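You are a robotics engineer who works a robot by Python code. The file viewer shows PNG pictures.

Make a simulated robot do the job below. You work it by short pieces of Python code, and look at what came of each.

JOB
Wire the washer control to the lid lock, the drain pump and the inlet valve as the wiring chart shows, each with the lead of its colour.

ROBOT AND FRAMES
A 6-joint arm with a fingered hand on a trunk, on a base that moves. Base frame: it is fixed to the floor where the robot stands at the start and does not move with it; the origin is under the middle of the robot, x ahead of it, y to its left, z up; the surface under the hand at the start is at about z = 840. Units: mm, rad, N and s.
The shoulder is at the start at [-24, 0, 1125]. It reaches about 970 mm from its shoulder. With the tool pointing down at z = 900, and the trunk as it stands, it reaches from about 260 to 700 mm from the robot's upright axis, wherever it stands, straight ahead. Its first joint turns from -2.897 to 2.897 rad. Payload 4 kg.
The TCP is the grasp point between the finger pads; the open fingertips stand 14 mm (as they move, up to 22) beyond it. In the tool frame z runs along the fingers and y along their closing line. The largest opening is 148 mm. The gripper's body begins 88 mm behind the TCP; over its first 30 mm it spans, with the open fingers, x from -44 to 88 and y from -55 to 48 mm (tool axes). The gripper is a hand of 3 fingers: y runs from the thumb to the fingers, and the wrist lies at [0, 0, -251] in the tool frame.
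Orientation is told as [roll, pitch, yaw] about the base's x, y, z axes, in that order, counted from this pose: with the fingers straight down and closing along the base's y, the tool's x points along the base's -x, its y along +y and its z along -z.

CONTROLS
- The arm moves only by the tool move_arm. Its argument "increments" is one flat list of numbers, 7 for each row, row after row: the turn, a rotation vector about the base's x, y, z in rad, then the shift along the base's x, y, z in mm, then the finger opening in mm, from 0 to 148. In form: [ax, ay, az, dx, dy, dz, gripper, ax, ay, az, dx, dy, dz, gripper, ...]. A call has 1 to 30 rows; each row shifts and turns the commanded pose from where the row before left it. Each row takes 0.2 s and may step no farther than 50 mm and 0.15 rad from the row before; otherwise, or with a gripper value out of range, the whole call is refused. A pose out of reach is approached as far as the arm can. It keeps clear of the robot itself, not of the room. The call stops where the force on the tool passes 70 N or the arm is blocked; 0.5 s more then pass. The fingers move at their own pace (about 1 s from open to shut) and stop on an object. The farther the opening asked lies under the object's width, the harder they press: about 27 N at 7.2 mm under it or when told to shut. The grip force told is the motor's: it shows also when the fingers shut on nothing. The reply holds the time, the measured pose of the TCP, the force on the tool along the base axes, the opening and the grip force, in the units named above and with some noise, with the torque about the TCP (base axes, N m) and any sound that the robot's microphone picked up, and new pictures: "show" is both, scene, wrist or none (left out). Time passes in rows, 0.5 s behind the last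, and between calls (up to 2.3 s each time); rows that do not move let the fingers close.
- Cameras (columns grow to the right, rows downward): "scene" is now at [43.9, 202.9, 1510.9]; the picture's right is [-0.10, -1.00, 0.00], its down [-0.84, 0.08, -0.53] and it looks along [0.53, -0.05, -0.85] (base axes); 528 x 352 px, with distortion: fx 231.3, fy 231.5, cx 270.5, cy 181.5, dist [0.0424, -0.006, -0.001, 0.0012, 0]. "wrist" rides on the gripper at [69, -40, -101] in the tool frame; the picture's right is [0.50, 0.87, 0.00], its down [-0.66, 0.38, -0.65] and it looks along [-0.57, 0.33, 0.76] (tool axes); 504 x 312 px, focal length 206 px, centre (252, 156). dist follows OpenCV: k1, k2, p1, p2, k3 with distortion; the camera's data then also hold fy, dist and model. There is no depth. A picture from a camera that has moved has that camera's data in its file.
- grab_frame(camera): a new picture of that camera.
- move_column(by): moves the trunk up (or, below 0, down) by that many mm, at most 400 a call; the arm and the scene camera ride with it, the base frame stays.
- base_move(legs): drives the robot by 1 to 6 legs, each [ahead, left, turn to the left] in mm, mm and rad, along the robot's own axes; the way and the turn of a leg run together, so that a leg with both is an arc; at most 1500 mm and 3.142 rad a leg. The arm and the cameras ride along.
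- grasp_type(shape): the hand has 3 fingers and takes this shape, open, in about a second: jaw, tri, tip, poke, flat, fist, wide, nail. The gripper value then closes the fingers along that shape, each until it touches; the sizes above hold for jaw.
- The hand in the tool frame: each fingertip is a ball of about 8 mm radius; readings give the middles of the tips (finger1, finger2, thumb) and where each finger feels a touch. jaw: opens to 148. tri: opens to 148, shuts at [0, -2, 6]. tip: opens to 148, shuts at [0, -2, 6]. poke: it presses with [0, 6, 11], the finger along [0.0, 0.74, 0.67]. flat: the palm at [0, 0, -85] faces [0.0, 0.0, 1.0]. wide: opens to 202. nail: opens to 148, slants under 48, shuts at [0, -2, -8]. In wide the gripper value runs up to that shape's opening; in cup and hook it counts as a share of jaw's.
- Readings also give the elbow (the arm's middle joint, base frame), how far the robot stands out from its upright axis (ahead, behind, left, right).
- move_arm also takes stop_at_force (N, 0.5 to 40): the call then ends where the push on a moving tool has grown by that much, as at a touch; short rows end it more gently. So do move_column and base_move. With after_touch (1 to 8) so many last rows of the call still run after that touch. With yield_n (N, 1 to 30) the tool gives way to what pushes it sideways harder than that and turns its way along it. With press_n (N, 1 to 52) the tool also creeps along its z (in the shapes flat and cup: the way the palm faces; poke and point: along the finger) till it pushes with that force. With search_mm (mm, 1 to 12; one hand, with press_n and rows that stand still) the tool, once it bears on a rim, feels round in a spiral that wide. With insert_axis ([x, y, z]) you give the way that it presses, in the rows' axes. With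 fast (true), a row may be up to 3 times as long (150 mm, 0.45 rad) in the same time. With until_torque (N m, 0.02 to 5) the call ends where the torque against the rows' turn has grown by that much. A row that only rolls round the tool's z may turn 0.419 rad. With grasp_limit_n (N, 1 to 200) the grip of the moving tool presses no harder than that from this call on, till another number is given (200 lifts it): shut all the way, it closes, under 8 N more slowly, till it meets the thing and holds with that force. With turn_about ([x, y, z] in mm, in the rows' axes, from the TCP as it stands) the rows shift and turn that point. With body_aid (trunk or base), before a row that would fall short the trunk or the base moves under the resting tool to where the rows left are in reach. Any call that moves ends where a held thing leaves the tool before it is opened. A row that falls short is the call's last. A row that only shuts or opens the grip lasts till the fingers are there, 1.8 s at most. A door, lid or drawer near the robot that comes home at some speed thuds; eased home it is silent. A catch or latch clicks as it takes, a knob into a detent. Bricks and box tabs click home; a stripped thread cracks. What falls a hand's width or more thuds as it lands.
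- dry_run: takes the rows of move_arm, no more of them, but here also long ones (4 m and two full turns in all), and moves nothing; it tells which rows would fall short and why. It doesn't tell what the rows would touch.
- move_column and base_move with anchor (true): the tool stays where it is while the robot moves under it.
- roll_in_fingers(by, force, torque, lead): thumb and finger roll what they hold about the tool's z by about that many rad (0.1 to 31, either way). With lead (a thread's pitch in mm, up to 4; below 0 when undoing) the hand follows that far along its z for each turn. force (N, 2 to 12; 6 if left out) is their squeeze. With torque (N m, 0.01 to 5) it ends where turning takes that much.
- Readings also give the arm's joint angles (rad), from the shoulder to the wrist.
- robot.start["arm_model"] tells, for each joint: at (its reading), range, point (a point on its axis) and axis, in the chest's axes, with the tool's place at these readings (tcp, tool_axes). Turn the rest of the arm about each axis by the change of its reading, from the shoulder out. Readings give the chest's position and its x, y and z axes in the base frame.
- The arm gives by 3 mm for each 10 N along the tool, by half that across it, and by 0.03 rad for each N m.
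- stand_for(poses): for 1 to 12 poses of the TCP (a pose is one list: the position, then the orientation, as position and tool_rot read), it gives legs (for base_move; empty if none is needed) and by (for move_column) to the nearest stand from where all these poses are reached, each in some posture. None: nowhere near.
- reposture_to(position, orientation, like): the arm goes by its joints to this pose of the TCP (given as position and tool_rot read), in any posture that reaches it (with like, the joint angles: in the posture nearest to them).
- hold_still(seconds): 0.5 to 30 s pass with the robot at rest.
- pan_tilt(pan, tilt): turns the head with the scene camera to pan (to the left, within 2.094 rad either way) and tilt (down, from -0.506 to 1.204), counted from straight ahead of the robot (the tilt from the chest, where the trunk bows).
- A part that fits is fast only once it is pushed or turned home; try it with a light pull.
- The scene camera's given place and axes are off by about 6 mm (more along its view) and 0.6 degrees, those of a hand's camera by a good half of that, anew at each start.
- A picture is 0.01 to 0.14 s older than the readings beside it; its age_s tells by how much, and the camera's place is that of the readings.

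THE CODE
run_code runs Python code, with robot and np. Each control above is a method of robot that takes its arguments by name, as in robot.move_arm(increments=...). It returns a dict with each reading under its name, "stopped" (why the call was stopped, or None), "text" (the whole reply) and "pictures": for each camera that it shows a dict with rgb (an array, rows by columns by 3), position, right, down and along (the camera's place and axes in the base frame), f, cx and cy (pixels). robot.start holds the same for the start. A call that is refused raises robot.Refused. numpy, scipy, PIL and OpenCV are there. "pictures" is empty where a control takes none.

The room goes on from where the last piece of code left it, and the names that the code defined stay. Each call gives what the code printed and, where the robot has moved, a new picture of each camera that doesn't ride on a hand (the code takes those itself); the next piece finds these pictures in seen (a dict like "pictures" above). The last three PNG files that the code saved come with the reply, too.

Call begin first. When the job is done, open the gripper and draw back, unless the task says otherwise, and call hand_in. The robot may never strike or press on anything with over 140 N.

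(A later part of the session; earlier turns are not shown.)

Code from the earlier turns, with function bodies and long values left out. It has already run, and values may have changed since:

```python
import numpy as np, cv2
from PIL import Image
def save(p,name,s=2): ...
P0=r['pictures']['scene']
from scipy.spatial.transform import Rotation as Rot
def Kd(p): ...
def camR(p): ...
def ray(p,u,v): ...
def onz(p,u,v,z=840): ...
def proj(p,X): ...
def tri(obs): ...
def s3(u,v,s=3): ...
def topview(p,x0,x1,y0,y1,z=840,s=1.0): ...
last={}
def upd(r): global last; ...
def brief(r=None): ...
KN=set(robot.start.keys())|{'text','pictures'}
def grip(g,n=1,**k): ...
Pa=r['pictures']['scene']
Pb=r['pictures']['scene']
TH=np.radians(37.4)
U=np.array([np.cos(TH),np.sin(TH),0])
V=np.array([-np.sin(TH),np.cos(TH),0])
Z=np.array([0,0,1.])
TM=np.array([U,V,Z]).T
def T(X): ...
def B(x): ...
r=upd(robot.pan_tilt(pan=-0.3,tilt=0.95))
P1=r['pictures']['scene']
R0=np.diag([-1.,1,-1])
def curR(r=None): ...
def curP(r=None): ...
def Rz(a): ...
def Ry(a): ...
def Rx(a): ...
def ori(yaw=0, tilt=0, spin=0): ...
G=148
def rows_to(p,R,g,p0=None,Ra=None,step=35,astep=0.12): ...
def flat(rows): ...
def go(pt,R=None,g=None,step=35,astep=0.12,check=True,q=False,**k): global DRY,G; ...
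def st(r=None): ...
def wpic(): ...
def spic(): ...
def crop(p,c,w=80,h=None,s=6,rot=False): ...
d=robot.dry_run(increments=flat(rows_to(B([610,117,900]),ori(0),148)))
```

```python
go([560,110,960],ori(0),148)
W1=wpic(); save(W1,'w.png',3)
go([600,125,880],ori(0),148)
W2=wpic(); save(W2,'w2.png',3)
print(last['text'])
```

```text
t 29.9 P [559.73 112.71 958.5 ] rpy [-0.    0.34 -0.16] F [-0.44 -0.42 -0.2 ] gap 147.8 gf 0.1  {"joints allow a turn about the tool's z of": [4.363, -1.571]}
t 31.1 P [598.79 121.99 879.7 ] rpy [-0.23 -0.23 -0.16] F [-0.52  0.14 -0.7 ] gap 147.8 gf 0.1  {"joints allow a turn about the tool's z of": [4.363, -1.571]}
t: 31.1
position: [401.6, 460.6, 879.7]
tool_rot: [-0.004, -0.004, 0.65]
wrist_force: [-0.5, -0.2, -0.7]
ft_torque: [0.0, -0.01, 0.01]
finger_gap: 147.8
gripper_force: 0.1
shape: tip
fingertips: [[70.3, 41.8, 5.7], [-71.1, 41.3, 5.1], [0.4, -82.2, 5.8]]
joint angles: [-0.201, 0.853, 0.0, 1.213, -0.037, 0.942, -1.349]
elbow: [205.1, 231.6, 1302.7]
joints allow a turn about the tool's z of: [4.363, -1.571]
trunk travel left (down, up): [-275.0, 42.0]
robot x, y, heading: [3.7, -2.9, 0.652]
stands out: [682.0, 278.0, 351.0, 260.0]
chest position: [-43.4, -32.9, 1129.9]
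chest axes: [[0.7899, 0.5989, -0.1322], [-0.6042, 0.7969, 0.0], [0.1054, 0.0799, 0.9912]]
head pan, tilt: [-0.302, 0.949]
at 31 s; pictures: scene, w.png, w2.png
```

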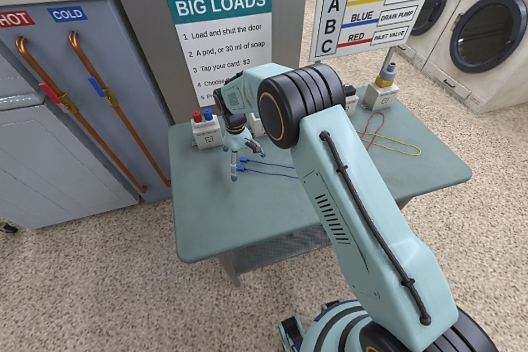

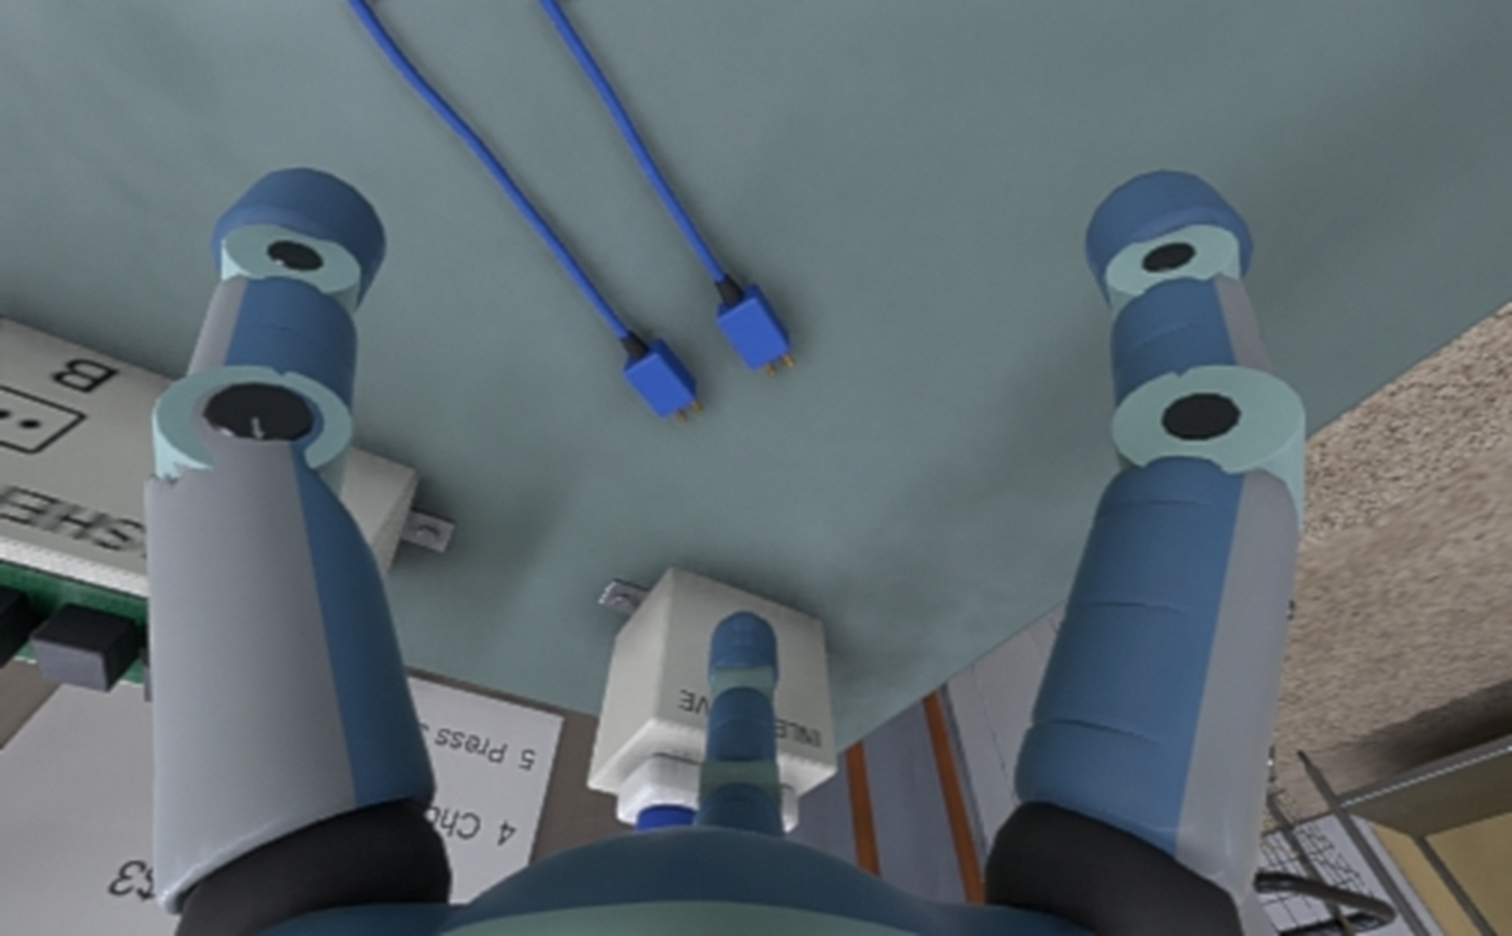

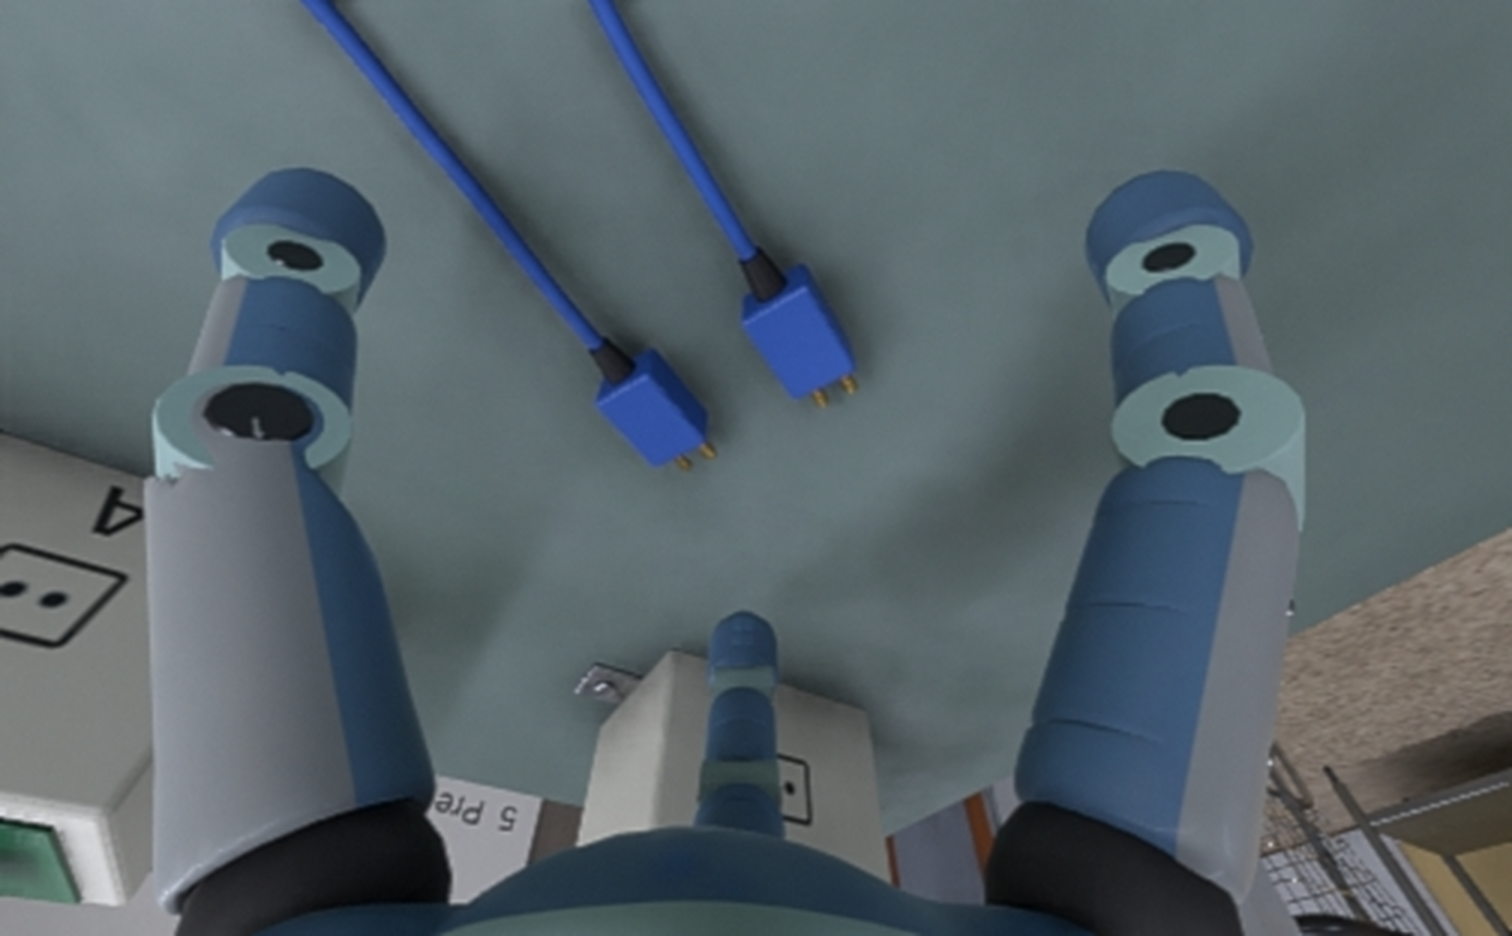

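```python
KN|={"joints allow a turn about the tool's z of"}
def go(pt,R=None,g=None,step=35,astep=0.12,q=False,fix=1,**k):
    global G
    if g is not None: G=g
    R=curR() if R is None else R
    rows=rows_to(B(pt),R,G,step=step,astep=astep)
    if len(rows)<=30 and len(rows)>2:
        d=robot.dry_run(increments=flat(rows))
        if 'every row is in reach' not in d['text']:
            print('DRY:',d['text']); raise RuntimeError('not in reach')
    rows=rows+[[0]*6+[G]]*2
    for i in range(0,len(rows),30):
        r=upd(robot.move_arm(increments=flat(rows[i:i+30]),**k))
        if r['stopped']: print('STOPPED',r['stopped']); st(); return r
    for j in range(fix):
        e=np.linalg.norm(B(pt)-curP()); a=np.linalg.norm(Rot.from_matrix(R@curR().T).as_rotvec())
        if (e>0.5 or a>0.004) and e<15:
            r=upd(robot.move_arm(increments=flat(rows_to(B(pt),R,G)+[[0]*6+[G]]*2),**k))
    if not q: st()
    return r
grip(148,3); st()
VW=[]
for pt,R in [([600,115,885],ori(0)),([600,115,885],ori(-60)),([600,115,885],ori(-120)),([600,115,885],ori(-180)),([590,105,900],ori(-120,15)),([600,115,900],ori(60))]:
    if len(VW)==5: go([600,115,900],ori(-30),q=True,fix=0)
    go(pt,R); VW.append(wpic())
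def mosaic(ims,n):
    while len(ims)%n: ims=ims+[np.zeros_like(ims[0])]
    return np.vstack([np.hstack(ims[i:i+n]) for i in range(0,len(ims),n)])
Image.fromarray(mosaic([p['rgb'] for p in VW],3)).save('w.png')
Image.fromarray(mosaic([crop(p,proj(p,B([612,117,848]))[0],120,s=4) for p in VW],3)).save('w2.png')
```

```text
t 31.8 P [598.89 121.78 879.8 ] rpy [-0.23 -0.34 -0.16] F [ 0.03  0.86 -0.4 ] gap 147.8 gf 0.0  {'mean force': [-0.04, 0.07, -0.1]}
t 33.4 P [601.24 114.32 886.2 ] rpy [0.29 0.   0.07] F [-0.36  0.52  0.1 ] gap 147.8 gf 0.0  {'mean force': [-0.26, 0.22, -0.12]}
t 36.5 P [600.06 115.73 885.9 ] rpy [ -0.34  -0.06 -59.75] F [-0.09  0.7   0.1 ] gap 147.8 gf 0.2  {'mean force': [0.17, -0.17, -0.45]}
t 39.5 P [599.27 115.2  883.6 ] rpy [   0.29   -0.06 -119.85] F [0.  0.5 0.8] gap 147.8 gf 0.0  {'mean force': [-0.05, 0.09, -0.07]}
t 42.5 P [599.46 114.3  885.  ] rpy [  0.06   0.17 179.93] F [-0.04 -0.22 -0.4 ] gap 147.8 gf 0.0  {'mean force': [0.02, 0.27, 0.13]}
t 45.5 P [589.91 104.61 901.  ] rpy [   0.34  -14.84 -120.25] F [0.86 0.47 0.2 ] gap 147.8 gf 0.0  {'mean force': [-0.04, 0.08, -0.11]}
t 53.0 P [600.35 117.27 900.6 ] rpy [-0.17  0.23 60.06] F [ 0.7  -0.41 -0.9 ] gap 147.8 gf 0.0  {'mean force': [-0.3, 0.18, 0.18]}
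at 53 s; pictures: scene, w.png, w2.png
```

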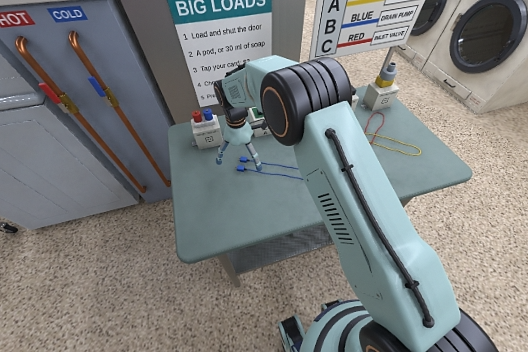

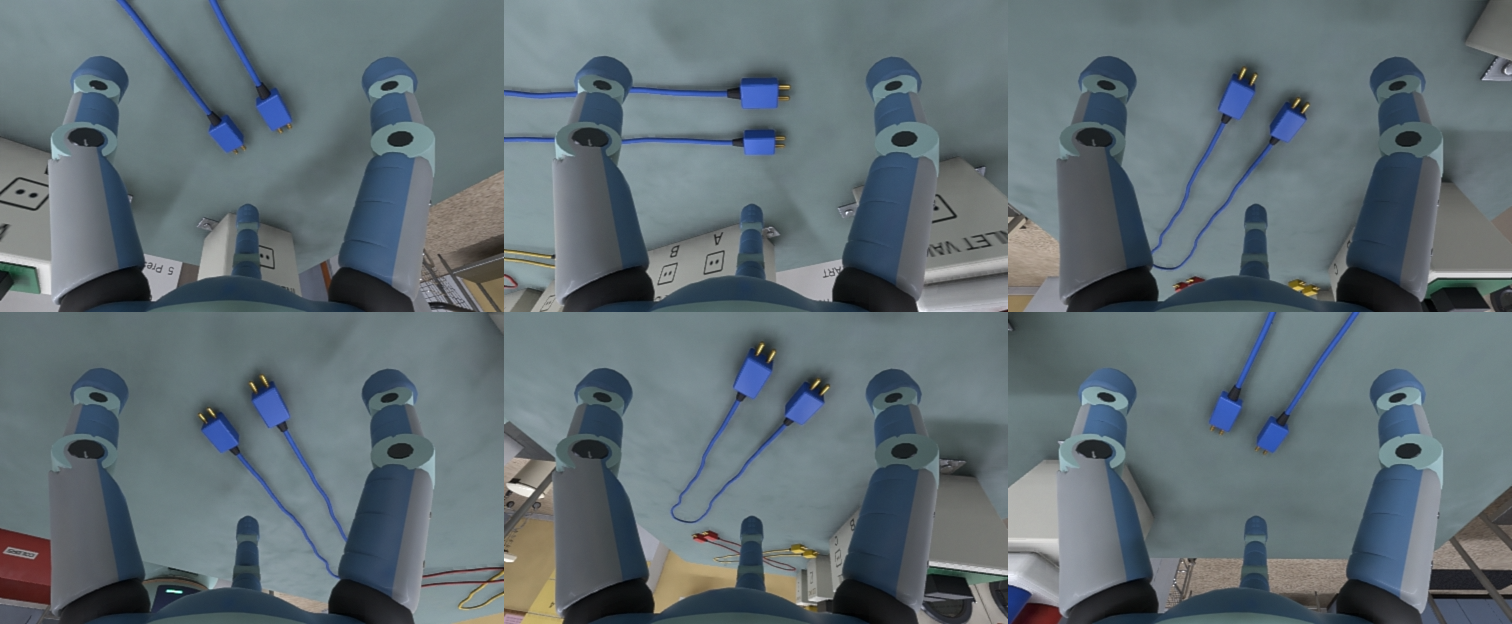

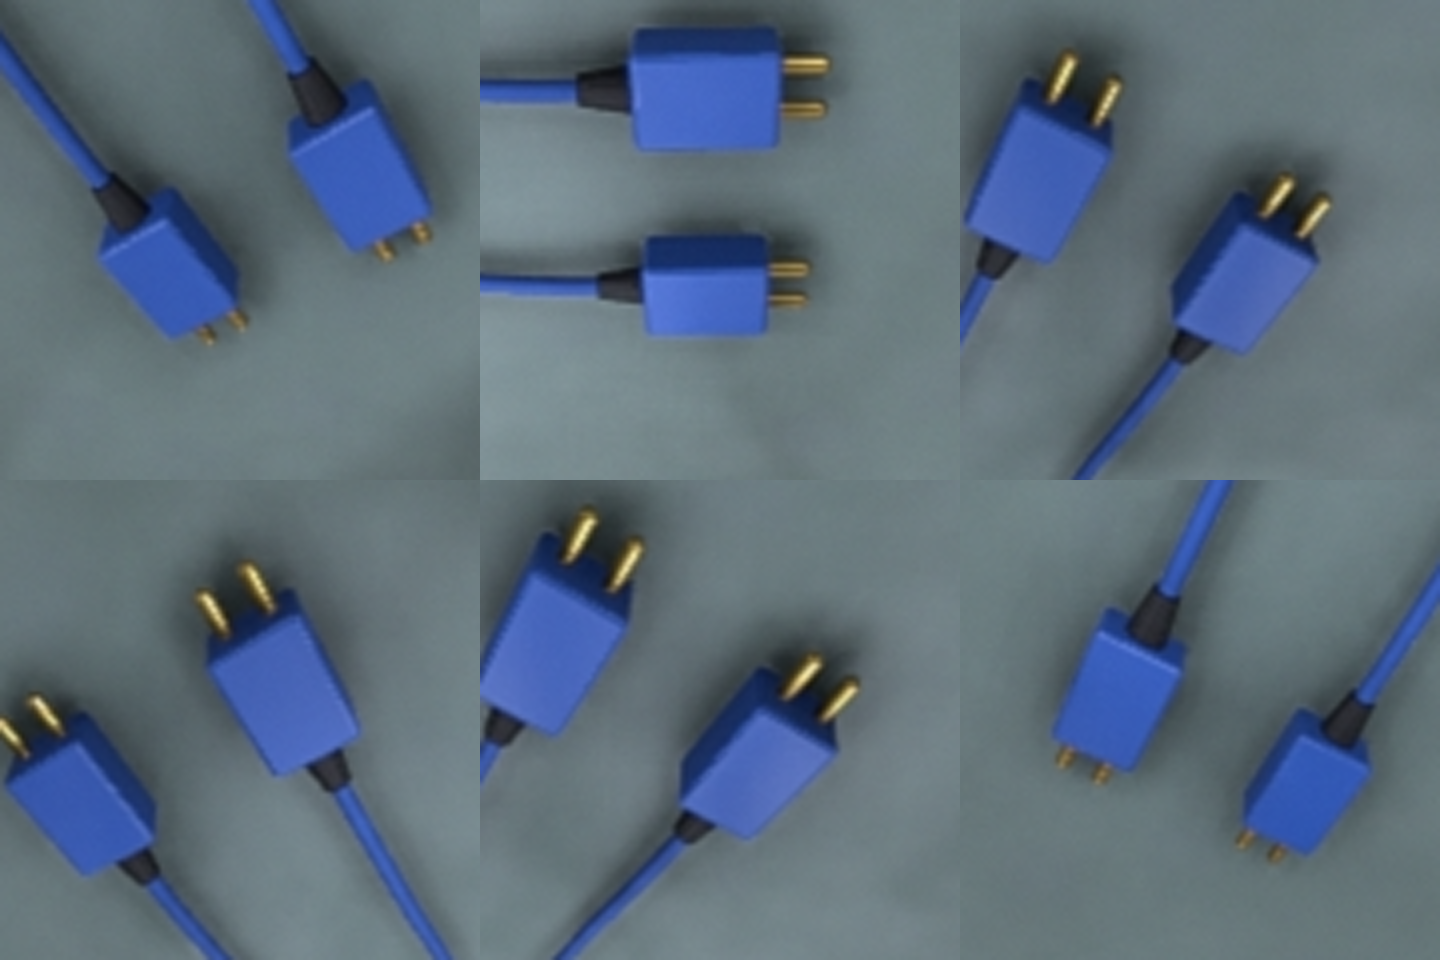

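```python
from scipy.optimize import least_squares
from scipy import ndimage as ndi
from scipy.spatial import ConvexHull
CAL=np.zeros(6)
def cal(p,c=None):
    c=CAL if c is None else c
    Rc=camR(p); u,s,vt=np.linalg.svd(Rc); Rc=u@vt
    q=dict(p); q['position']=np.array(p['position'])+Rc@c[:3]; Rn=Rc@Rot.from_rotvec(c[3:]).as_matrix()
    q['right'],q['down'],q['along']=Rn.T; return q
def pj(p,X):  # pinhole, table frame points
    c=(np.atleast_2d(X)@TM.T-np.array(p['position']))@camR(p)
    return c[:,:2]/c[:,2:]*p['f']+[p['cx'],p['cy']]
def score(rgb,col):
    f=rgb.astype(float)+4; R_,G_,B_=f[...,0],f[...,1],f[...,2]; S=R_+G_+B_
    if col=='blue': return (B_-G_)/S
    if col=='red': return (R_-G_)/S
    if col=='yellow': return (np.minimum(R_,G_*1.15)-B_)/S
def contour(p,c,col,rad,th,s=6):
    u,v=int(c[0]),int(c[1]); u0=max(0,u-rad);v0=max(0,v-rad)
    im=p['rgb'][v0:v+rad,u0:u+rad].astype(np.float32)
    im=cv2.resize(im,None,fx=s,fy=s,interpolation=cv2.INTER_CUBIC).clip(0,255)
    m=(score(im,col)>th).astype(np.uint8)
    lab,n=ndi.label(m); 
    mo=cv2.morphologyEx(m,cv2.MORPH_OPEN,cv2.getStructuringElement(cv2.MORPH_ELLIPSE,(8*s+1,8*s+1)))
    ys,xs=np.nonzero(mo); k=np.argmin((xs-(c[0]-u0)*s)**2+(ys-(c[1]-v0)*s)**2)
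    m=(lab==lab[ys[k],xs[k]]).astype(np.uint8)
    cs=max(cv2.findContours(m,cv2.RETR_EXTERNAL,cv2.CHAIN_APPROX_NONE)[0],key=len)[:,0].astype(float)
    return ((cs+.5)/s-.5+[u0,v0])[::5]
def boxpts(c,R,d,rr=1.0):
    sg=np.array([[a,b,e] for a in(-1,1) for b in(-1,1) for e in(-1,1)],float)
    P=[]
    for ax in range(3):
        h=np.array(d)/2-rr*0.6; h[ax]=d[ax]/2; P.append(sg*h)
    return np.vstack(P)@R.T+c
def hulld(uv,pts):
    eq=ConvexHull(uv).equations
    return (pts@eq[:,:2].T+eq[:,2]).max(1)
VW2=VW+[W1,W2]
init=[np.array([633,107,848.]),np.array([592,127,848.])]
x0=[]
for k in range(2):
    X,e=tri([(VW[1],[255,255][k],[142,93][k]),(VW[3],[220,269][k],[434-312,405-312][k])]); print(T(X),e); init[k]=T(X)
CT=[[contour(p,pj(p,init[k])[0],'blue',35,0.11) for k in range(2)] for p in VW2]
def res(x):
    out=[]
    for p,ct in zip(VW2,CT):
        q=cal(p,x[10:16])
        for k in range(2):
            c=np.array([x[3*k],x[3*k+1],x[9]]); out.append(hulld(pj(q,boxpts(c,Rz(x[3*k+2]),x[6:9])),ct[k]))
    return np.concatenate(out+[x[10:13]/3,x[13:16]/0.006])
x=np.r_[init[0][:2],60,init[1][:2],60,28,20,14,847,np.zeros(6)]
s=least_squares(res,x,loss='soft_l1',f_scale=0.5,x_scale=[1]*13+[.005]*3);s=least_squares(res,s.x,loss='cauchy',f_scale=0.4,x_scale=[1]*13+[.005]*3); x=s.x
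print(x[:13],np.degrees(x[13:]),np.median(abs(res(x))))
XB=x.copy()
def plugwire(c,R,d,pin=(10,4.5,2)):
    sg=np.array([[a,b,e] for a in(-1,1) for b in(-1,1) for e in(-1,1)],float); P=sg*np.array(d)/2
    E=[(P[i],P[j]) for i in range(8) for j in range(i) if np.sum(sg[i]!=sg[j])==1]
    for sy in(-1,1): E.append((np.array([d[0]/2,sy*pin[1],0]),np.array([d[0]/2+pin[0],sy*pin[1],0])))
    return [(R@a+c,R@b+c) for a,b in E]
def draw(p,E,cen,w=100,s=5,col=(255,255,255),pts=None):
    c=np.round(pj(p,cen)[0]).astype(int); im=crop(p,c,w,s=s).copy()
    f=lambda uv:tuple(np.round(((uv-c+w//2+.5)*s-.5)*16).astype(int))
    for a,b in E: cv2.line(im,f(pj(p,a)[0]),f(pj(p,b)[0]),col,1,cv2.LINE_AA,4)
    if pts is not None:
        for uv in pts: cv2.circle(im,f(uv),16,(0,255,0),-1,8,4)
    return im
E=sum([plugwire(np.array([x[3*k],x[3*k+1],x[9]]),Rz(x[3*k+2]),x[6:9]) for k in range(2)],[])
Image.fromarray(mosaic([draw(cal(p,x[10:]),E,(init[0]+init[1])/2,120,4) for p in VW2[:6]],3)).save('w2.png')
```

```text
[599.15 129.91 879.75] [array([13.94, -6.35]), array([12.33, 10.36])]
[603.85 109.75 798.82] [array([-7.37,  6.16]), array([-8.7 , -4.62])]
[604.64 121.31  60.44 604.93 120.79  60.18  27.71  62.97   8.28 844.4    2.5   -4.76  -5.22] [-0.97  0.58  0.06] 2.108654593196576
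at 53 s; pictures: w2.png
```

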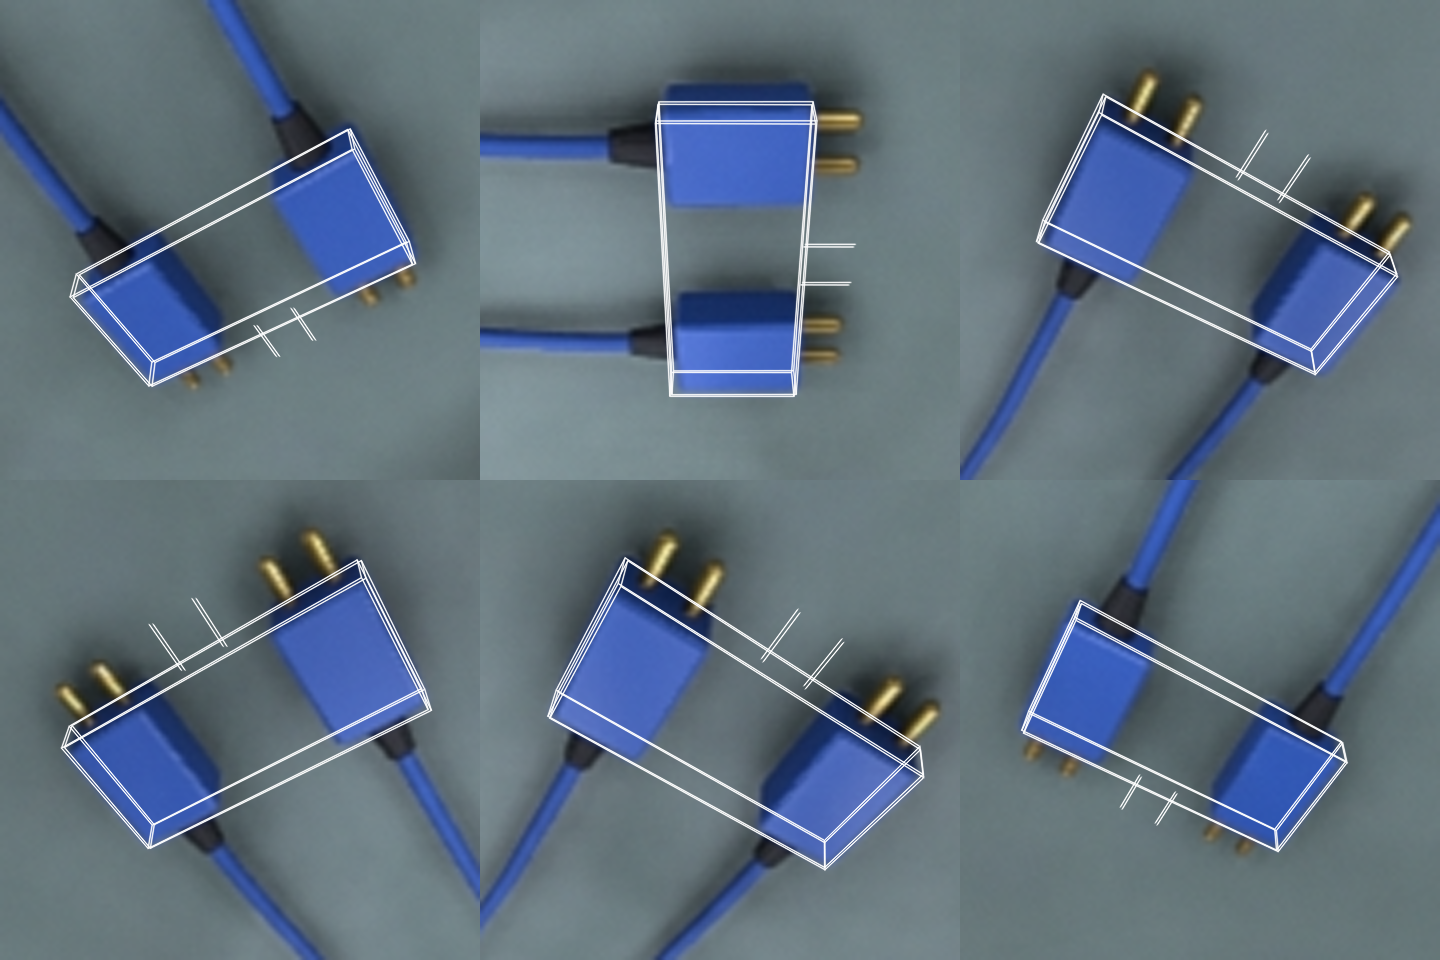

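```python
for k in range(2):
    X,e=tri([(VW[1],[255,255][k],[142,93][k]),(VW[3],[269,220][k],[405-312,434-312][k])]); print(T(X),e); init[k]=T(X)
CT=[[contour(p,pj(p,init[k])[0],'blue',35,0.11) for k in range(2)] for p in VW2]
x=np.r_[init[0][:2],60,init[1][:2],60,28,20,14,847,np.zeros(6)]
s=least_squares(res,x,loss='soft_l1',f_scale=0.5,x_scale=[1]*13+[.005]*3);s=least_squares(res,s.x,loss='cauchy',f_scale=0.4,x_scale=[1]*13+[.005]*3); x=s.x
print(x[:13],np.degrees(x[13:]),np.median(abs(res(x))))
XB=x.copy()
E=sum([plugwire(np.array([x[3*k],x[3*k+1],x[9]]),Rz(x[3*k+2]),x[6:9]) for k in range(2)],[])
Image.fromarray(mosaic([draw(cal(p,x[10:]),E,(init[0]+init[1])/2,120,4) for p in VW2[:6]],3)).save('w2.png')
```

```text
[619.95 111.51 847.49] [array([ 3.17, -1.92]), array([3.44, 2.77])]
[582.58 132.12 848.7 ] [array([ 3.34, -1.88]), array([2.92, 1.92])]
[623.87 109.5   60.76 586.38 131.74  60.19  25.53  17.49  13.91 847.89   3.17  -2.76  -3.53] [-1.05  0.01  1.52] 0.5181912102392143
at 53 s; pictures: w2.png
```

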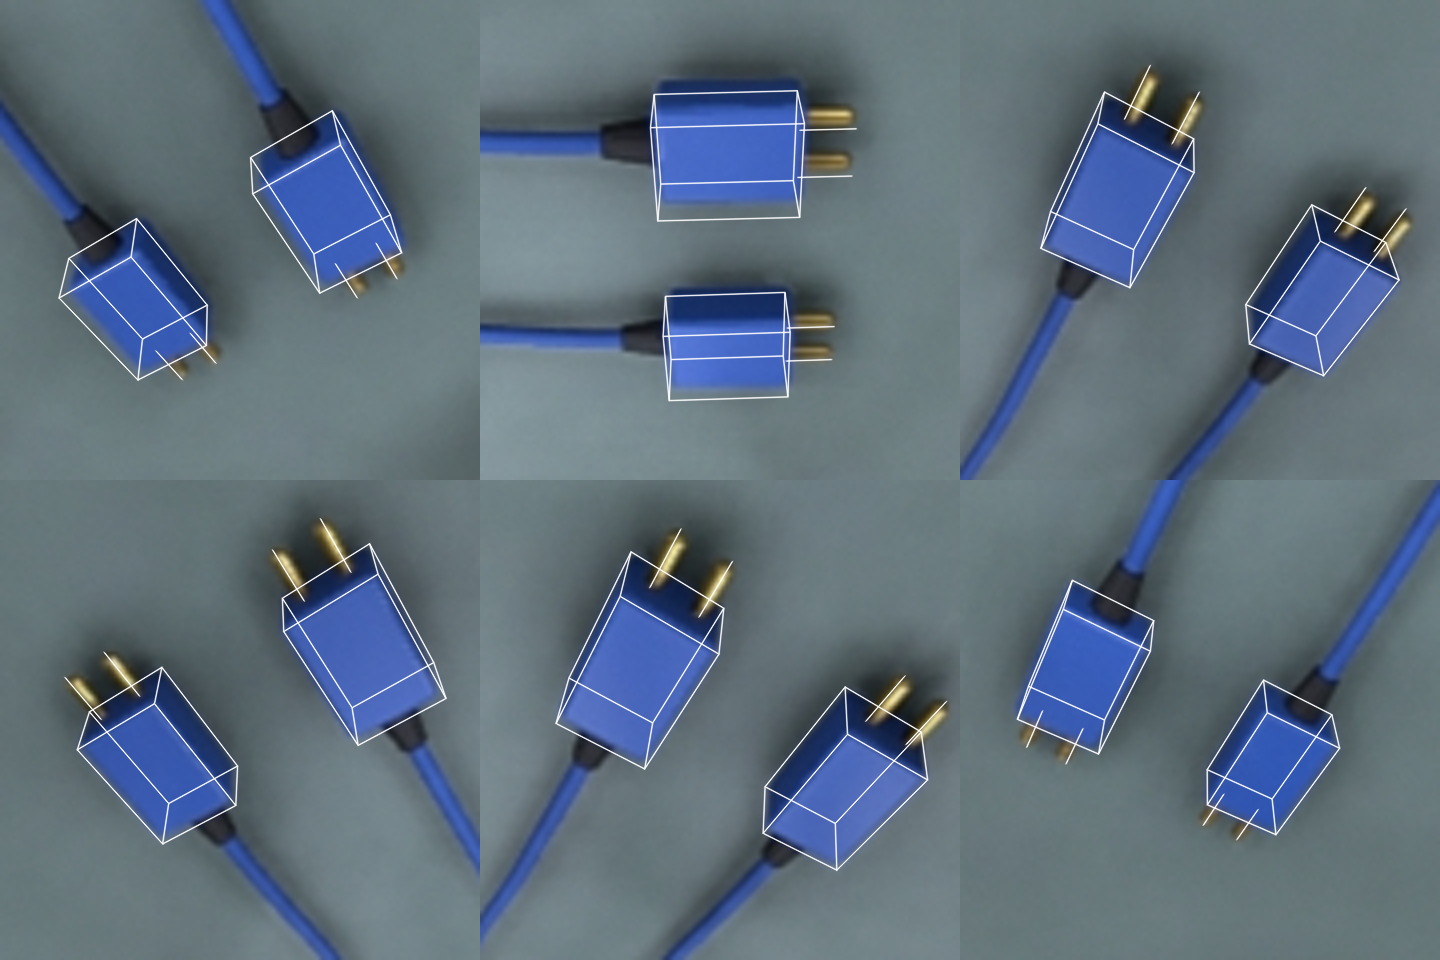

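```python
for p in VW2:
    print(p['R'].T@(p['position']-p['tcp']), p['R'].T@p['along'], p['R'].T@p['right'],p['age_s'])
for i in range(5):
    r=upd(robot.hold_still(seconds=0.6)); p=wpic()
    ct=contour(p,pj(p,init[0])[0],'blue',35,0.11)
    print(r['position'],r['tool_rot'],r['joint angles'],p['position'],ct.mean(0),r['robot x, y, heading'])
for p,ct in zip(VW2,CT):
    q=cal(p,x[10:])
    def rr(d):
        return np.concatenate([hulld(pj(q,boxpts(np.array([x[3*k],x[3*k+1],x[9]])+[d[0],d[1],0],Rz(x[3*k+2]),x[6:9])),ct[k]) for k in range(2)])
    s=least_squares(rr,[0,0],loss='cauchy',f_scale=.5); print(s.x,np.median(abs(s.fun)))
```

```text
[ 70.22 -37.03 -99.89] [-0.57  0.33  0.76] [ 0.5   0.87 -0.  ] 0.038
[ 72.19 -40.15 -99.63] [-0.57  0.33  0.76] [ 0.5   0.87 -0.  ] 0.029
[  68.89  -39.77 -102.67] [-0.57  0.33  0.76] [ 0.5   0.87 -0.  ] 0.052
[ 67.21 -40.8  -99.34] [-0.57  0.33  0.76] [0.5  0.87 0.  ] 0.043
[  70.55  -40.22 -100.66] [-0.57  0.33  0.76] [0.5  0.86 0.  ] 0.033
[  69.28  -40.3  -100.7 ] [-0.57  0.33  0.76] [0.5  0.87 0.  ] 0.043
[ 69.37 -39.41 -98.59] [-0.57  0.33  0.75] [0.5  0.87 0.  ] 0.033
[  67.98  -38.48 -101.42] [-0.57  0.33  0.76] [ 0.5   0.87 -0.  ] 0.029
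[405.7, 457.7, 900.5] [-0.003, 0.004, 1.701] [-0.192, 0.824, 0.0, 1.206, -0.037, 0.983, -2.412] [ 454.2  394.6 1001.6] [217.42  99.01] [3.7, -2.8, 0.652]
[405.7, 457.7, 900.5] [-0.003, 0.004, 1.701] [-0.192, 0.824, 0.0, 1.206, -0.037, 0.983, -2.412] [ 454.2  394.6 1001.6] [217.49  98.88] [3.7, -2.8, 0.652]
[405.7, 457.7, 900.5] [-0.003, 0.004, 1.701] [-0.192, 0.824, 0.0, 1.206, -0.037, 0.983, -2.412] [ 454.2  394.6 1001.7] [217.45  98.87] [3.7, -2.8, 0.652]
[405.7, 457.7, 900.5] [-0.003, 0.004, 1.701] [-0.192, 0.824, 0.0, 1.206, -0.037, 0.983, -2.412] [ 454.2  394.6 1001.7] [217.45  98.88] [3.7, -2.8, 0.652]
[405.7, 457.7, 900.5] [-0.003, 0.004, 1.701] [-0.192, 0.824, 0.0, 1.206, -0.037, 0.983, -2.412] [ 454.2  394.6 1001.7] [217.41  98.92] [3.7, -2.8, 0.652]
[-1.36  0.56] 0.2783955003687879
[-2.06  1.69] 0.2577637716732184
[ 0.15 -0.82] 0.4608531327610592
[-0.41  0.16] 0.4419493890461297
[-0.01  0.  ] 0.3098121856764422
[ 0.27 -0.02] 0.2772854434157246
[0.11 0.07] 0.19356699063942528
[-0.04 -0.09] 0.24671769279086675
at 56 s; pictures: scene
```

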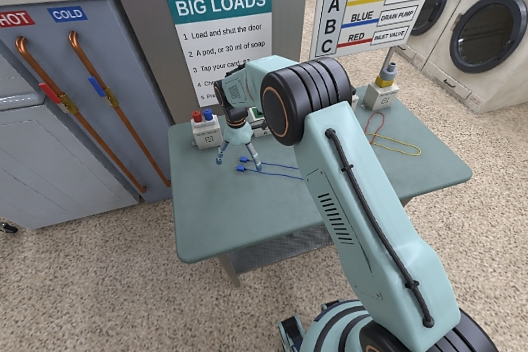

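```python
def mv(d,rv=(0,0,0),g=None,n=1,still=1,**k):
    global G
    if g is not None: G=g
    rows=[list(B(rv)/n)+list(B(d)/n)+[G]]*n+[[0]*6+[G]]*still
    return upd(robot.move_arm(increments=flat(rows),**k))
cum=np.zeros(3); LOG=[]
for d in [(0,0,0),(.3,0,0),(.3,0,0),(1,0,0),(1,0,0),(3,0,0),(0,3,0),(0,0,-3),(-10,0,0),(0,-10,0),(0,0,-10),(10,10,0),(-5.6,-3,13)]:
    mv(d); cum+=d; p=wpic(); LOG.append((cum.copy(),p))
p0=LOG[0][1]
for cum,p in LOG:
    q=dict(p0); q['position']=p0['position']+B(cum); q=cal(q,x[10:])
    ct=[contour(p,pj(q,init[k])[0],'blue',35,0.11) for k in range(2)]
    def rr(d):
        return np.concatenate([hulld(pj(q,boxpts(np.array([x[3*k],x[3*k+1],x[9]])+[d[0],d[1],0],Rz(x[3*k+2]),x[6:9])),ct[k]) for k in range(2)])
    s=least_squares(rr,[0,0],loss='cauchy',f_scale=.5)
    print(cum,'tcp',T(p['tcp'])-cum,'cam',T(p['position'])-cum,'along',1000*(p['along']-p0['along']),'seen',s.x)
```

```text
[0. 0. 0.] tcp [600.29 117.19 900.5 ] cam [ 600.57   37.55 1001.7 ] along [0. 0. 0.] seen [0.29 0.02]
[0.3 0.  0. ] tcp [599.99 117.19 900.5 ] cam [ 600.27   37.55 1001.7 ] along [0. 0. 0.] seen [0.59 0.01]
[0.6 0.  0. ] tcp [601.31 114.7  899.  ] cam [ 600.8   38.3 1000.1] along [ 0.1 -1.2 -1. ] seen [-0.24  0.25]
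[1.6 0.  0. ] tcp [600.45 116.85 899.1 ] cam [ 600.73   37.21 1000.6 ] along [-3.1  4.7  4.8] seen [-0.24 -0.68]
[2.6 0.  0. ] tcp [601.   115.92 898.8 ] cam [ 599.86   37.87 1000.7 ] along [-3.9  6.8  6.6] seen [-0.39 -0.4 ]
[5.6 0.  0. ] tcp [601.03 115.11 899.2 ] cam [ 600.5    35.71 1001.3 ] along [-2.6  4.4  4.4] seen [0.1  0.56]
[5.6 3.  0. ] tcp [600.18 116.92 899.4 ] cam [ 600.23   36.82 1000.6 ] along [-2.3  3.5  3.6] seen [0.14 0.12]
[ 5.6  3.  -3. ] tcp [600.33 116.8  899.5 ] cam [ 600.41   38.2  1000.3 ] along [-4.3  4.2  5. ] seen [-0.05 -0.56]
[-4.4  3.  -3. ] tcp [600.94 115.05 899.  ] cam [ 599.9    37.29 1000.  ] along [-0.6  6.   4.4] seen [-0.68 -0.33]
[-4.4 -7.  -3. ] tcp [601.37 115.9  899.7 ] cam [ 600.69   37.62 1000.1 ] along [-4.1  4.1  4.9] seen [-0.94 -0.56]
[ -4.4  -7.  -13. ] tcp [602.01 115.92 900.4 ] cam [600.88  36.72 999.2 ] along [-2.1  5.5  4.8] seen [-1.02 -0.39]
[  5.6   3.  -13. ] tcp [600.16 117.06 899.7 ] cam [601.38  37.83 999.7 ] along [-2.7  4.1  4. ] seen [-0.47 -0.8 ]
[0. 0. 0.] tcp [601.92 116.2  899.8 ] cam [ 600.68   37.84 1000.3 ] along [-2.6  6.   5.4] seen [-0.61 -0.72]
at 64 s; pictures: scene
```

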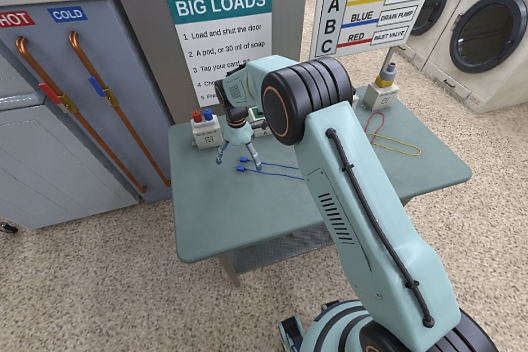

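```python
CP=curP(); CR=curR()
def sync(gain=1.0):
    global CP,CR
    CP=CP+gain*(curP()-CP); CR=Rot.from_rotvec(gain*Rot.from_matrix(curR()@CR.T).as_rotvec()).as_matrix()@CR
def run(rows,free=True,**k):
    global CP,CR
    for i in range(0,len(rows),30):
        ch=rows[i:i+30]; r=upd(robot.move_arm(increments=flat(ch),**k))
        if r['stopped'] or 'press_n' in k or 'yield_n' in k:
            sync(); 
            if r['stopped']: print('STOPPED',r['stopped']); return r
            continue
        for w in ch: CP=CP+np.array(w[3:6]); CR=Rot.from_rotvec(w[:3]).as_matrix()@CR
    if free:
        e=np.linalg.norm(curP()-CP)
        if e>4: print('pose off by',T(curP()-CP)); sync()
        elif np.abs(np.array(rows)[:,:6]).sum()>0: sync(0.25)
    return r
def go(pt,R=None,g=None,step=35,astep=0.12,q=False,still=1,free=True,**k):
    global G
    if g is not None: G=g
    R=CR if R is None else R
    rows=rows_to(B(pt),R,G,CP,CR,step=step,astep=astep)
    if len(rows)>2:
        big=rows_to(B(pt),R,G,CP,CR,step=max(step,np.linalg.norm(B(pt)-CP)/20),astep=max(astep,.16))
        d=robot.dry_run(increments=flat(big))
        if 'every row is in reach' not in d['text']:
            print('DRY:',d['text']); raise RuntimeError('not in reach')
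    r=run(rows+[[0]*6+[G]]*still,free=free,**k)
    if not q: st()
    return r
def mv(d,rv=(0,0,0),g=None,n=1,still=1,free=True,**k):
    global G
    if g is not None: G=g
    return run([list(B(rv)/n)+list(B(d)/n)+[G]]*n+[[0]*6+[G]]*still,free=free,**k)
def grip(g,n=1,**k):
    global G; G=g
    return run([[0]*6+[g]]*n,free=False,**k)
def wpic():
    p=robot.grab_frame(camera='wrist')['pictures']['wrist']; p['tcp']=curP(); p['R']=curR(); p['CP']=CP.copy(); p['CR']=CR.copy(); p['tips']=np.array(last['fingertips']); return p
go([520,230,1080],ori(0))
ims=[]
for sh in ['jaw','tri','tip','poke']:
    r=upd(robot.grasp_type(shape=sh)); print(sh,r['fingertips'],r['finger_gap'])
    if sh!='poke':
        for g in [22,0]:
            r=grip(g); print(g,r['finger_gap'],r['fingertips'],r['gripper_force'])
            if g==22:
                s=spic(); ims.append(np.hstack([wpic()['rgb'],crop(s,proj(s,curP()+[0,0,40])[0],78,s=4)]))
    else:
        s=spic(); ims.append(np.hstack([wpic()['rgb'],crop(s,proj(s,curP()+[0,0,40])[0],78,s=4)]))
Image.fromarray(mosaic(ims,2)).save('w.png')
```

```text
t 65.9 P [ 518.36  228.67 1080.  ] rpy [0.29 0.17 0.07] F [-0.43 -0.56  0.2 ] gap 147.8 gf 0.0  
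jaw [[70.3, 41.8, 5.7], [-71.1, 41.3, 5.1], [0.4, -82.2, 5.8]] 147.8
22 20.3 [[12.1, 6.0, 3.7], [-12.6, 6.4, 4.2], [-0.2, -16.8, 4.6]] 0.0
0 0.3 [[6.3, 3.8, 6.7], [-6.1, 4.3, 5.6], [0.1, -6.2, 5.9]] 27.0
tri [[64.1, 36.5, 9.4], [-64.2, 37.3, 9.2], [-0.2, -75.1, 8.5]] 138.7
22 21.7 [[16.5, 8.9, 5.6], [-17.0, 9.0, 5.4], [-0.4, -18.8, 5.5]] 0.1
0 0.0 [[5.8, 4.5, 5.6], [-6.8, 4.4, 6.1], [0.0, -5.8, 4.9]] 27.0
tip [[64.2, 37.1, 8.7], [-65.0, 36.8, 9.1], [-0.4, -76.7, 7.7]] 138.9
22 21.2 [[15.8, 10.0, 6.1], [-15.2, 9.0, 6.4], [0.3, -18.6, 6.3]] 0.0
0 0.0 [[5.2, 2.9, 6.4], [-4.9, 2.7, 5.5], [0.0, -5.9, 4.6]] 27.0
poke [[15.6, 8.4, -29.2], [-15.7, 9.4, -30.3], [0.3, 5.0, 5.7]] 0.0
at 82 s; pictures: scene, w.png
```

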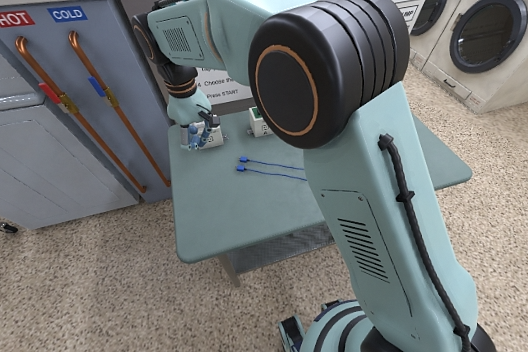

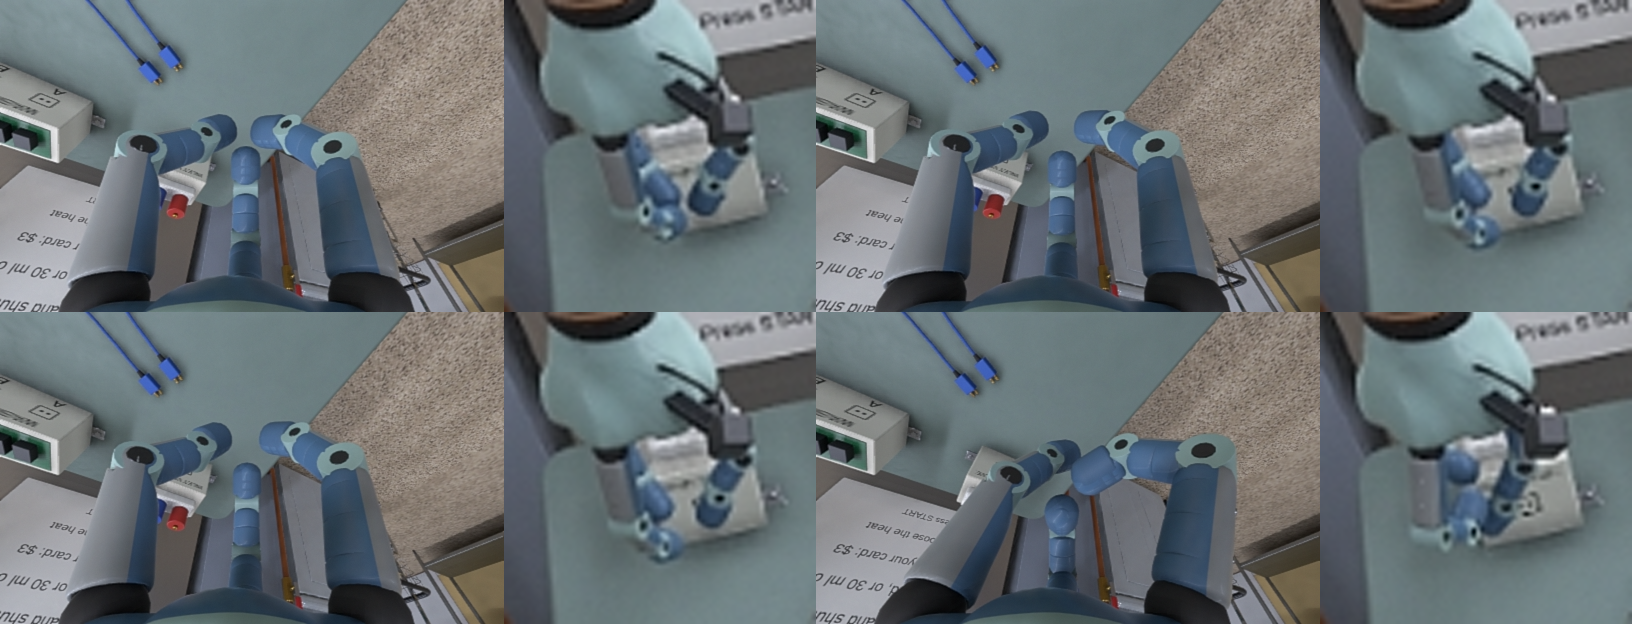

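```python
r=upd(robot.grasp_type(shape='tip')); G=148
p=wpic(); q=cal(p,XB[10:])
def toolray(q,u,v):
    o,w=ray(q,u,v); return q['R'].T@(o-q['tcp']),q['R'].T@w
for nm,(u,v),xo in [('knuckle',(140,143),10),('dist',(202,128),9),('tip',(216,126),0)]:
    o,w=toolray(q,u,v); print(nm,o+w*(xo-o[0])/w[0])
# insertion-like attitude: thumb forward/up, tilted 50 deg
go([520,100,1020],ori(0,30,60),q=True)
print(last['joint angles'])
go([620,-10,930],ori(0,50,90)); print(last['joint angles'])
S1=wpic(); save(S1,'w.png',3)
```

```text
knuckle [ 10.   -51.13 -38.03]
dist [  9.   -29.79 -11.47]
tip [  0.   -20.63   8.84]
[-0.248, 0.227, 0.0, 2.033, -0.553, 0.283, -1.888]
DRY: would fall short: row 5 (row 5: joint 4 at its end (1 is at the shoulder); short by 36.0 mm and 0.14 rad; the last pose is in reach with the trunk moved by -100.0 mm; with body_aid the robot looks for a place from which the rows are in reach)
fingertips at the last pose, as now bent (base frame): [[523.0, 298.0, 895.0], [437.0, 412.0, 895.0], [544.0, 403.0, 989.0]]
Traceback (most recent call last):
  File "code15", line 10, in <module>
    go([620,-10,930],ori(0,50,90)); print(last['joint angles'])
    ~~^^^^^^^^^^^^^^^^^^^^^^^^^^^^
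  File "code14", line 28, in go
    print('DRY:',d['text']); raise RuntimeError('not in reach')
                             ^^^^^^^^^^^^^^^^^^^^^^^^^^^^^^^^^^
RuntimeError: not in reach
at 86 s; pictures: scene
```

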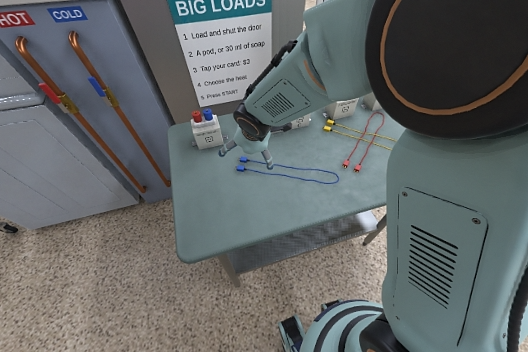

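```python
go([500,100,1050],ori(0,10,60),q=True)
r=upd(robot.move_column(by=-200)); print(r['text']); sync()
AM=robot.start['arm_model']; JI=[0,1,3,4,5,6]
def fk(q,ch=None):
    cp,ca=ch or (np.array(last['chest position']),np.array(last['chest axes']).T)
    R=np.eye(3);t=np.zeros(3); pts=[]
    for i in JI:
        a=np.array(AM['axis'][i]);a/=np.linalg.norm(a);p=np.array(AM['point'][i]); Ri=Rot.from_rotvec(a*(q[i]-AM['at'][i])).as_matrix()
        pts.append(cp+ca@(R@p+t))
        t=R@(p-Ri@p)+t; R=R@Ri
    return cp+ca@(R@np.array(AM['tcp'])+t), ca@R@np.array(AM['tool_axes']).T, pts
def ik(pt,R,q0=None,ch=None):
    q0=np.array(last['joint angles'] if q0 is None else q0,float)
    p0,Ra,_=fk(q0,ch); rv=Rot.from_matrix(R@Ra.T).as_rotvec(); q=q0.copy(); path=[]
    for s_ in np.linspace(0,1,16)[1:]:
        pp=p0+(B(pt)-p0)*s_; RR=Rot.from_rotvec(rv*s_).as_matrix()@Ra
        def f(z):
            qq=q.copy();qq[JI]=z;p,Rr,_=fk(qq,ch); return np.r_[(p-pp)/200,Rot.from_matrix(Rr@RR.T).as_rotvec()]
        s=least_squares(f,q[JI]); q[JI]=s.x; path.append(q.copy())
    return q,round(float(np.linalg.norm(s.fun)),3),round(float(np.abs(np.array(path)[:,5]).min()),2)
p,R,_=fk(last['joint angles']); print(p-curP(),Rot.from_matrix(R@curR().T).as_rotvec())
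for pt,R in [([620,-10,930],ori(0,50,90)),([715,-10,890],ori(0,50,90)),([715,-166,890],ori(0,50,90)),([715,210,890],ori(0,50,90)),([620,110,860],ori(60,50,90)),([620,110,860],ori(60,50,-30)),([715,-10,890],ori(0,50,-30))]:
    print(pt,ik(pt,R))
```

```text
t: 90.0
position: [336.4, 382.2, 860.3]
tool_rot: [-0.125, -0.042, 1.701]
wrist_force: [1.3, 6.2, 22.6]
ft_torque: [-1.69, 0.77, -0.06]
finger_gap: 146.9
gripper_force: 0.0
shape: tip
fingertips: [[73.1, 41.2, 4.3], [-72.2, 40.7, 5.5], [-0.5, -82.5, 6.0]]
touch: [[76.3, 46.7, 11.4], -, -]
joint angles: [-0.241, 0.202, 0.0, 1.674, -0.134, 0.93, -2.314]
elbow: [109.8, 118.6, 1247.9]
trunk travel left (down, up): [-75.0, 242.0]
robot x, y, heading: [3.7, -2.8, 0.652]
stands out: [583.0, 317.0, 351.0, 260.0]
chest position: [-46.3, -34.7, 930.0]
chest axes: [[0.7764, 0.5886, -0.2253], [-0.6042, 0.7968, -0.0002], [0.1794, 0.1363, 0.9743]]
head pan, tilt: [-0.302, 0.949]
[-1.37  0.17 -0.7 ] [-0.  0. -0.]
[620, -10, 930] (array([ 0.02,  0.1 ,  0.  ,  1.88,  0.34,  0.07, -3.49]), 0.0, 0.07)
[715, -10, 890] (array([ 0.02,  0.37,  0.  ,  1.56,  0.16,  0.11, -3.31]), 0.0, 0.11)
[715, -166, 890] (array([ 0.31,  0.44,  0.  ,  1.45,  1.04,  0.33, -4.3 ]), 0.0, 0.31)
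[715, 210, 890] (array([-0.4 ,  0.49,  0.  ,  1.38, -1.05,  0.4 , -1.94]), 0.0, 0.4)
[620, 110, 860] (array([ 0.11,  0.42,  0.  ,  1.57,  1.16,  0.9 , -5.05]), 0.0, 0.5)
[620, 110, 860] (array([ 0.11,  0.42,  0.  ,  1.57,  1.16,  0.9 , -2.96]), 0.0, 0.84)
[715, -10, 890] (array([ 0.02,  0.37,  0.  ,  1.56,  0.16,  0.11, -1.21]), 0.0, 0.11)
at 90 s; pictures: scene
```

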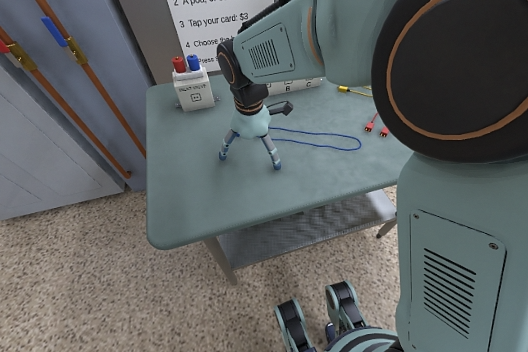

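```python
print('table z',(curP()+curR()@np.array([73.1,41.2,4.3]))[2]-8,(curP()+curR()@np.array([76.3,46.7,11.4]))[2], r['stopped'])
mv([0,0,120],n=4); sync(); st()
p=wpic(); save(p,'w.png',2)
```

```text
table z 839.8359458447662 839.9780880190904 None
pose off by [  0.25  -1.32 -10.8 ]
t 91.4 P [499.63  97.98 969.5 ] rpy [-8.42 -4.81 60.35] F [-0.19  0.9   0.  ] gap 146.8 gf 0.1
at 91 s; pictures: scene, w.png
```

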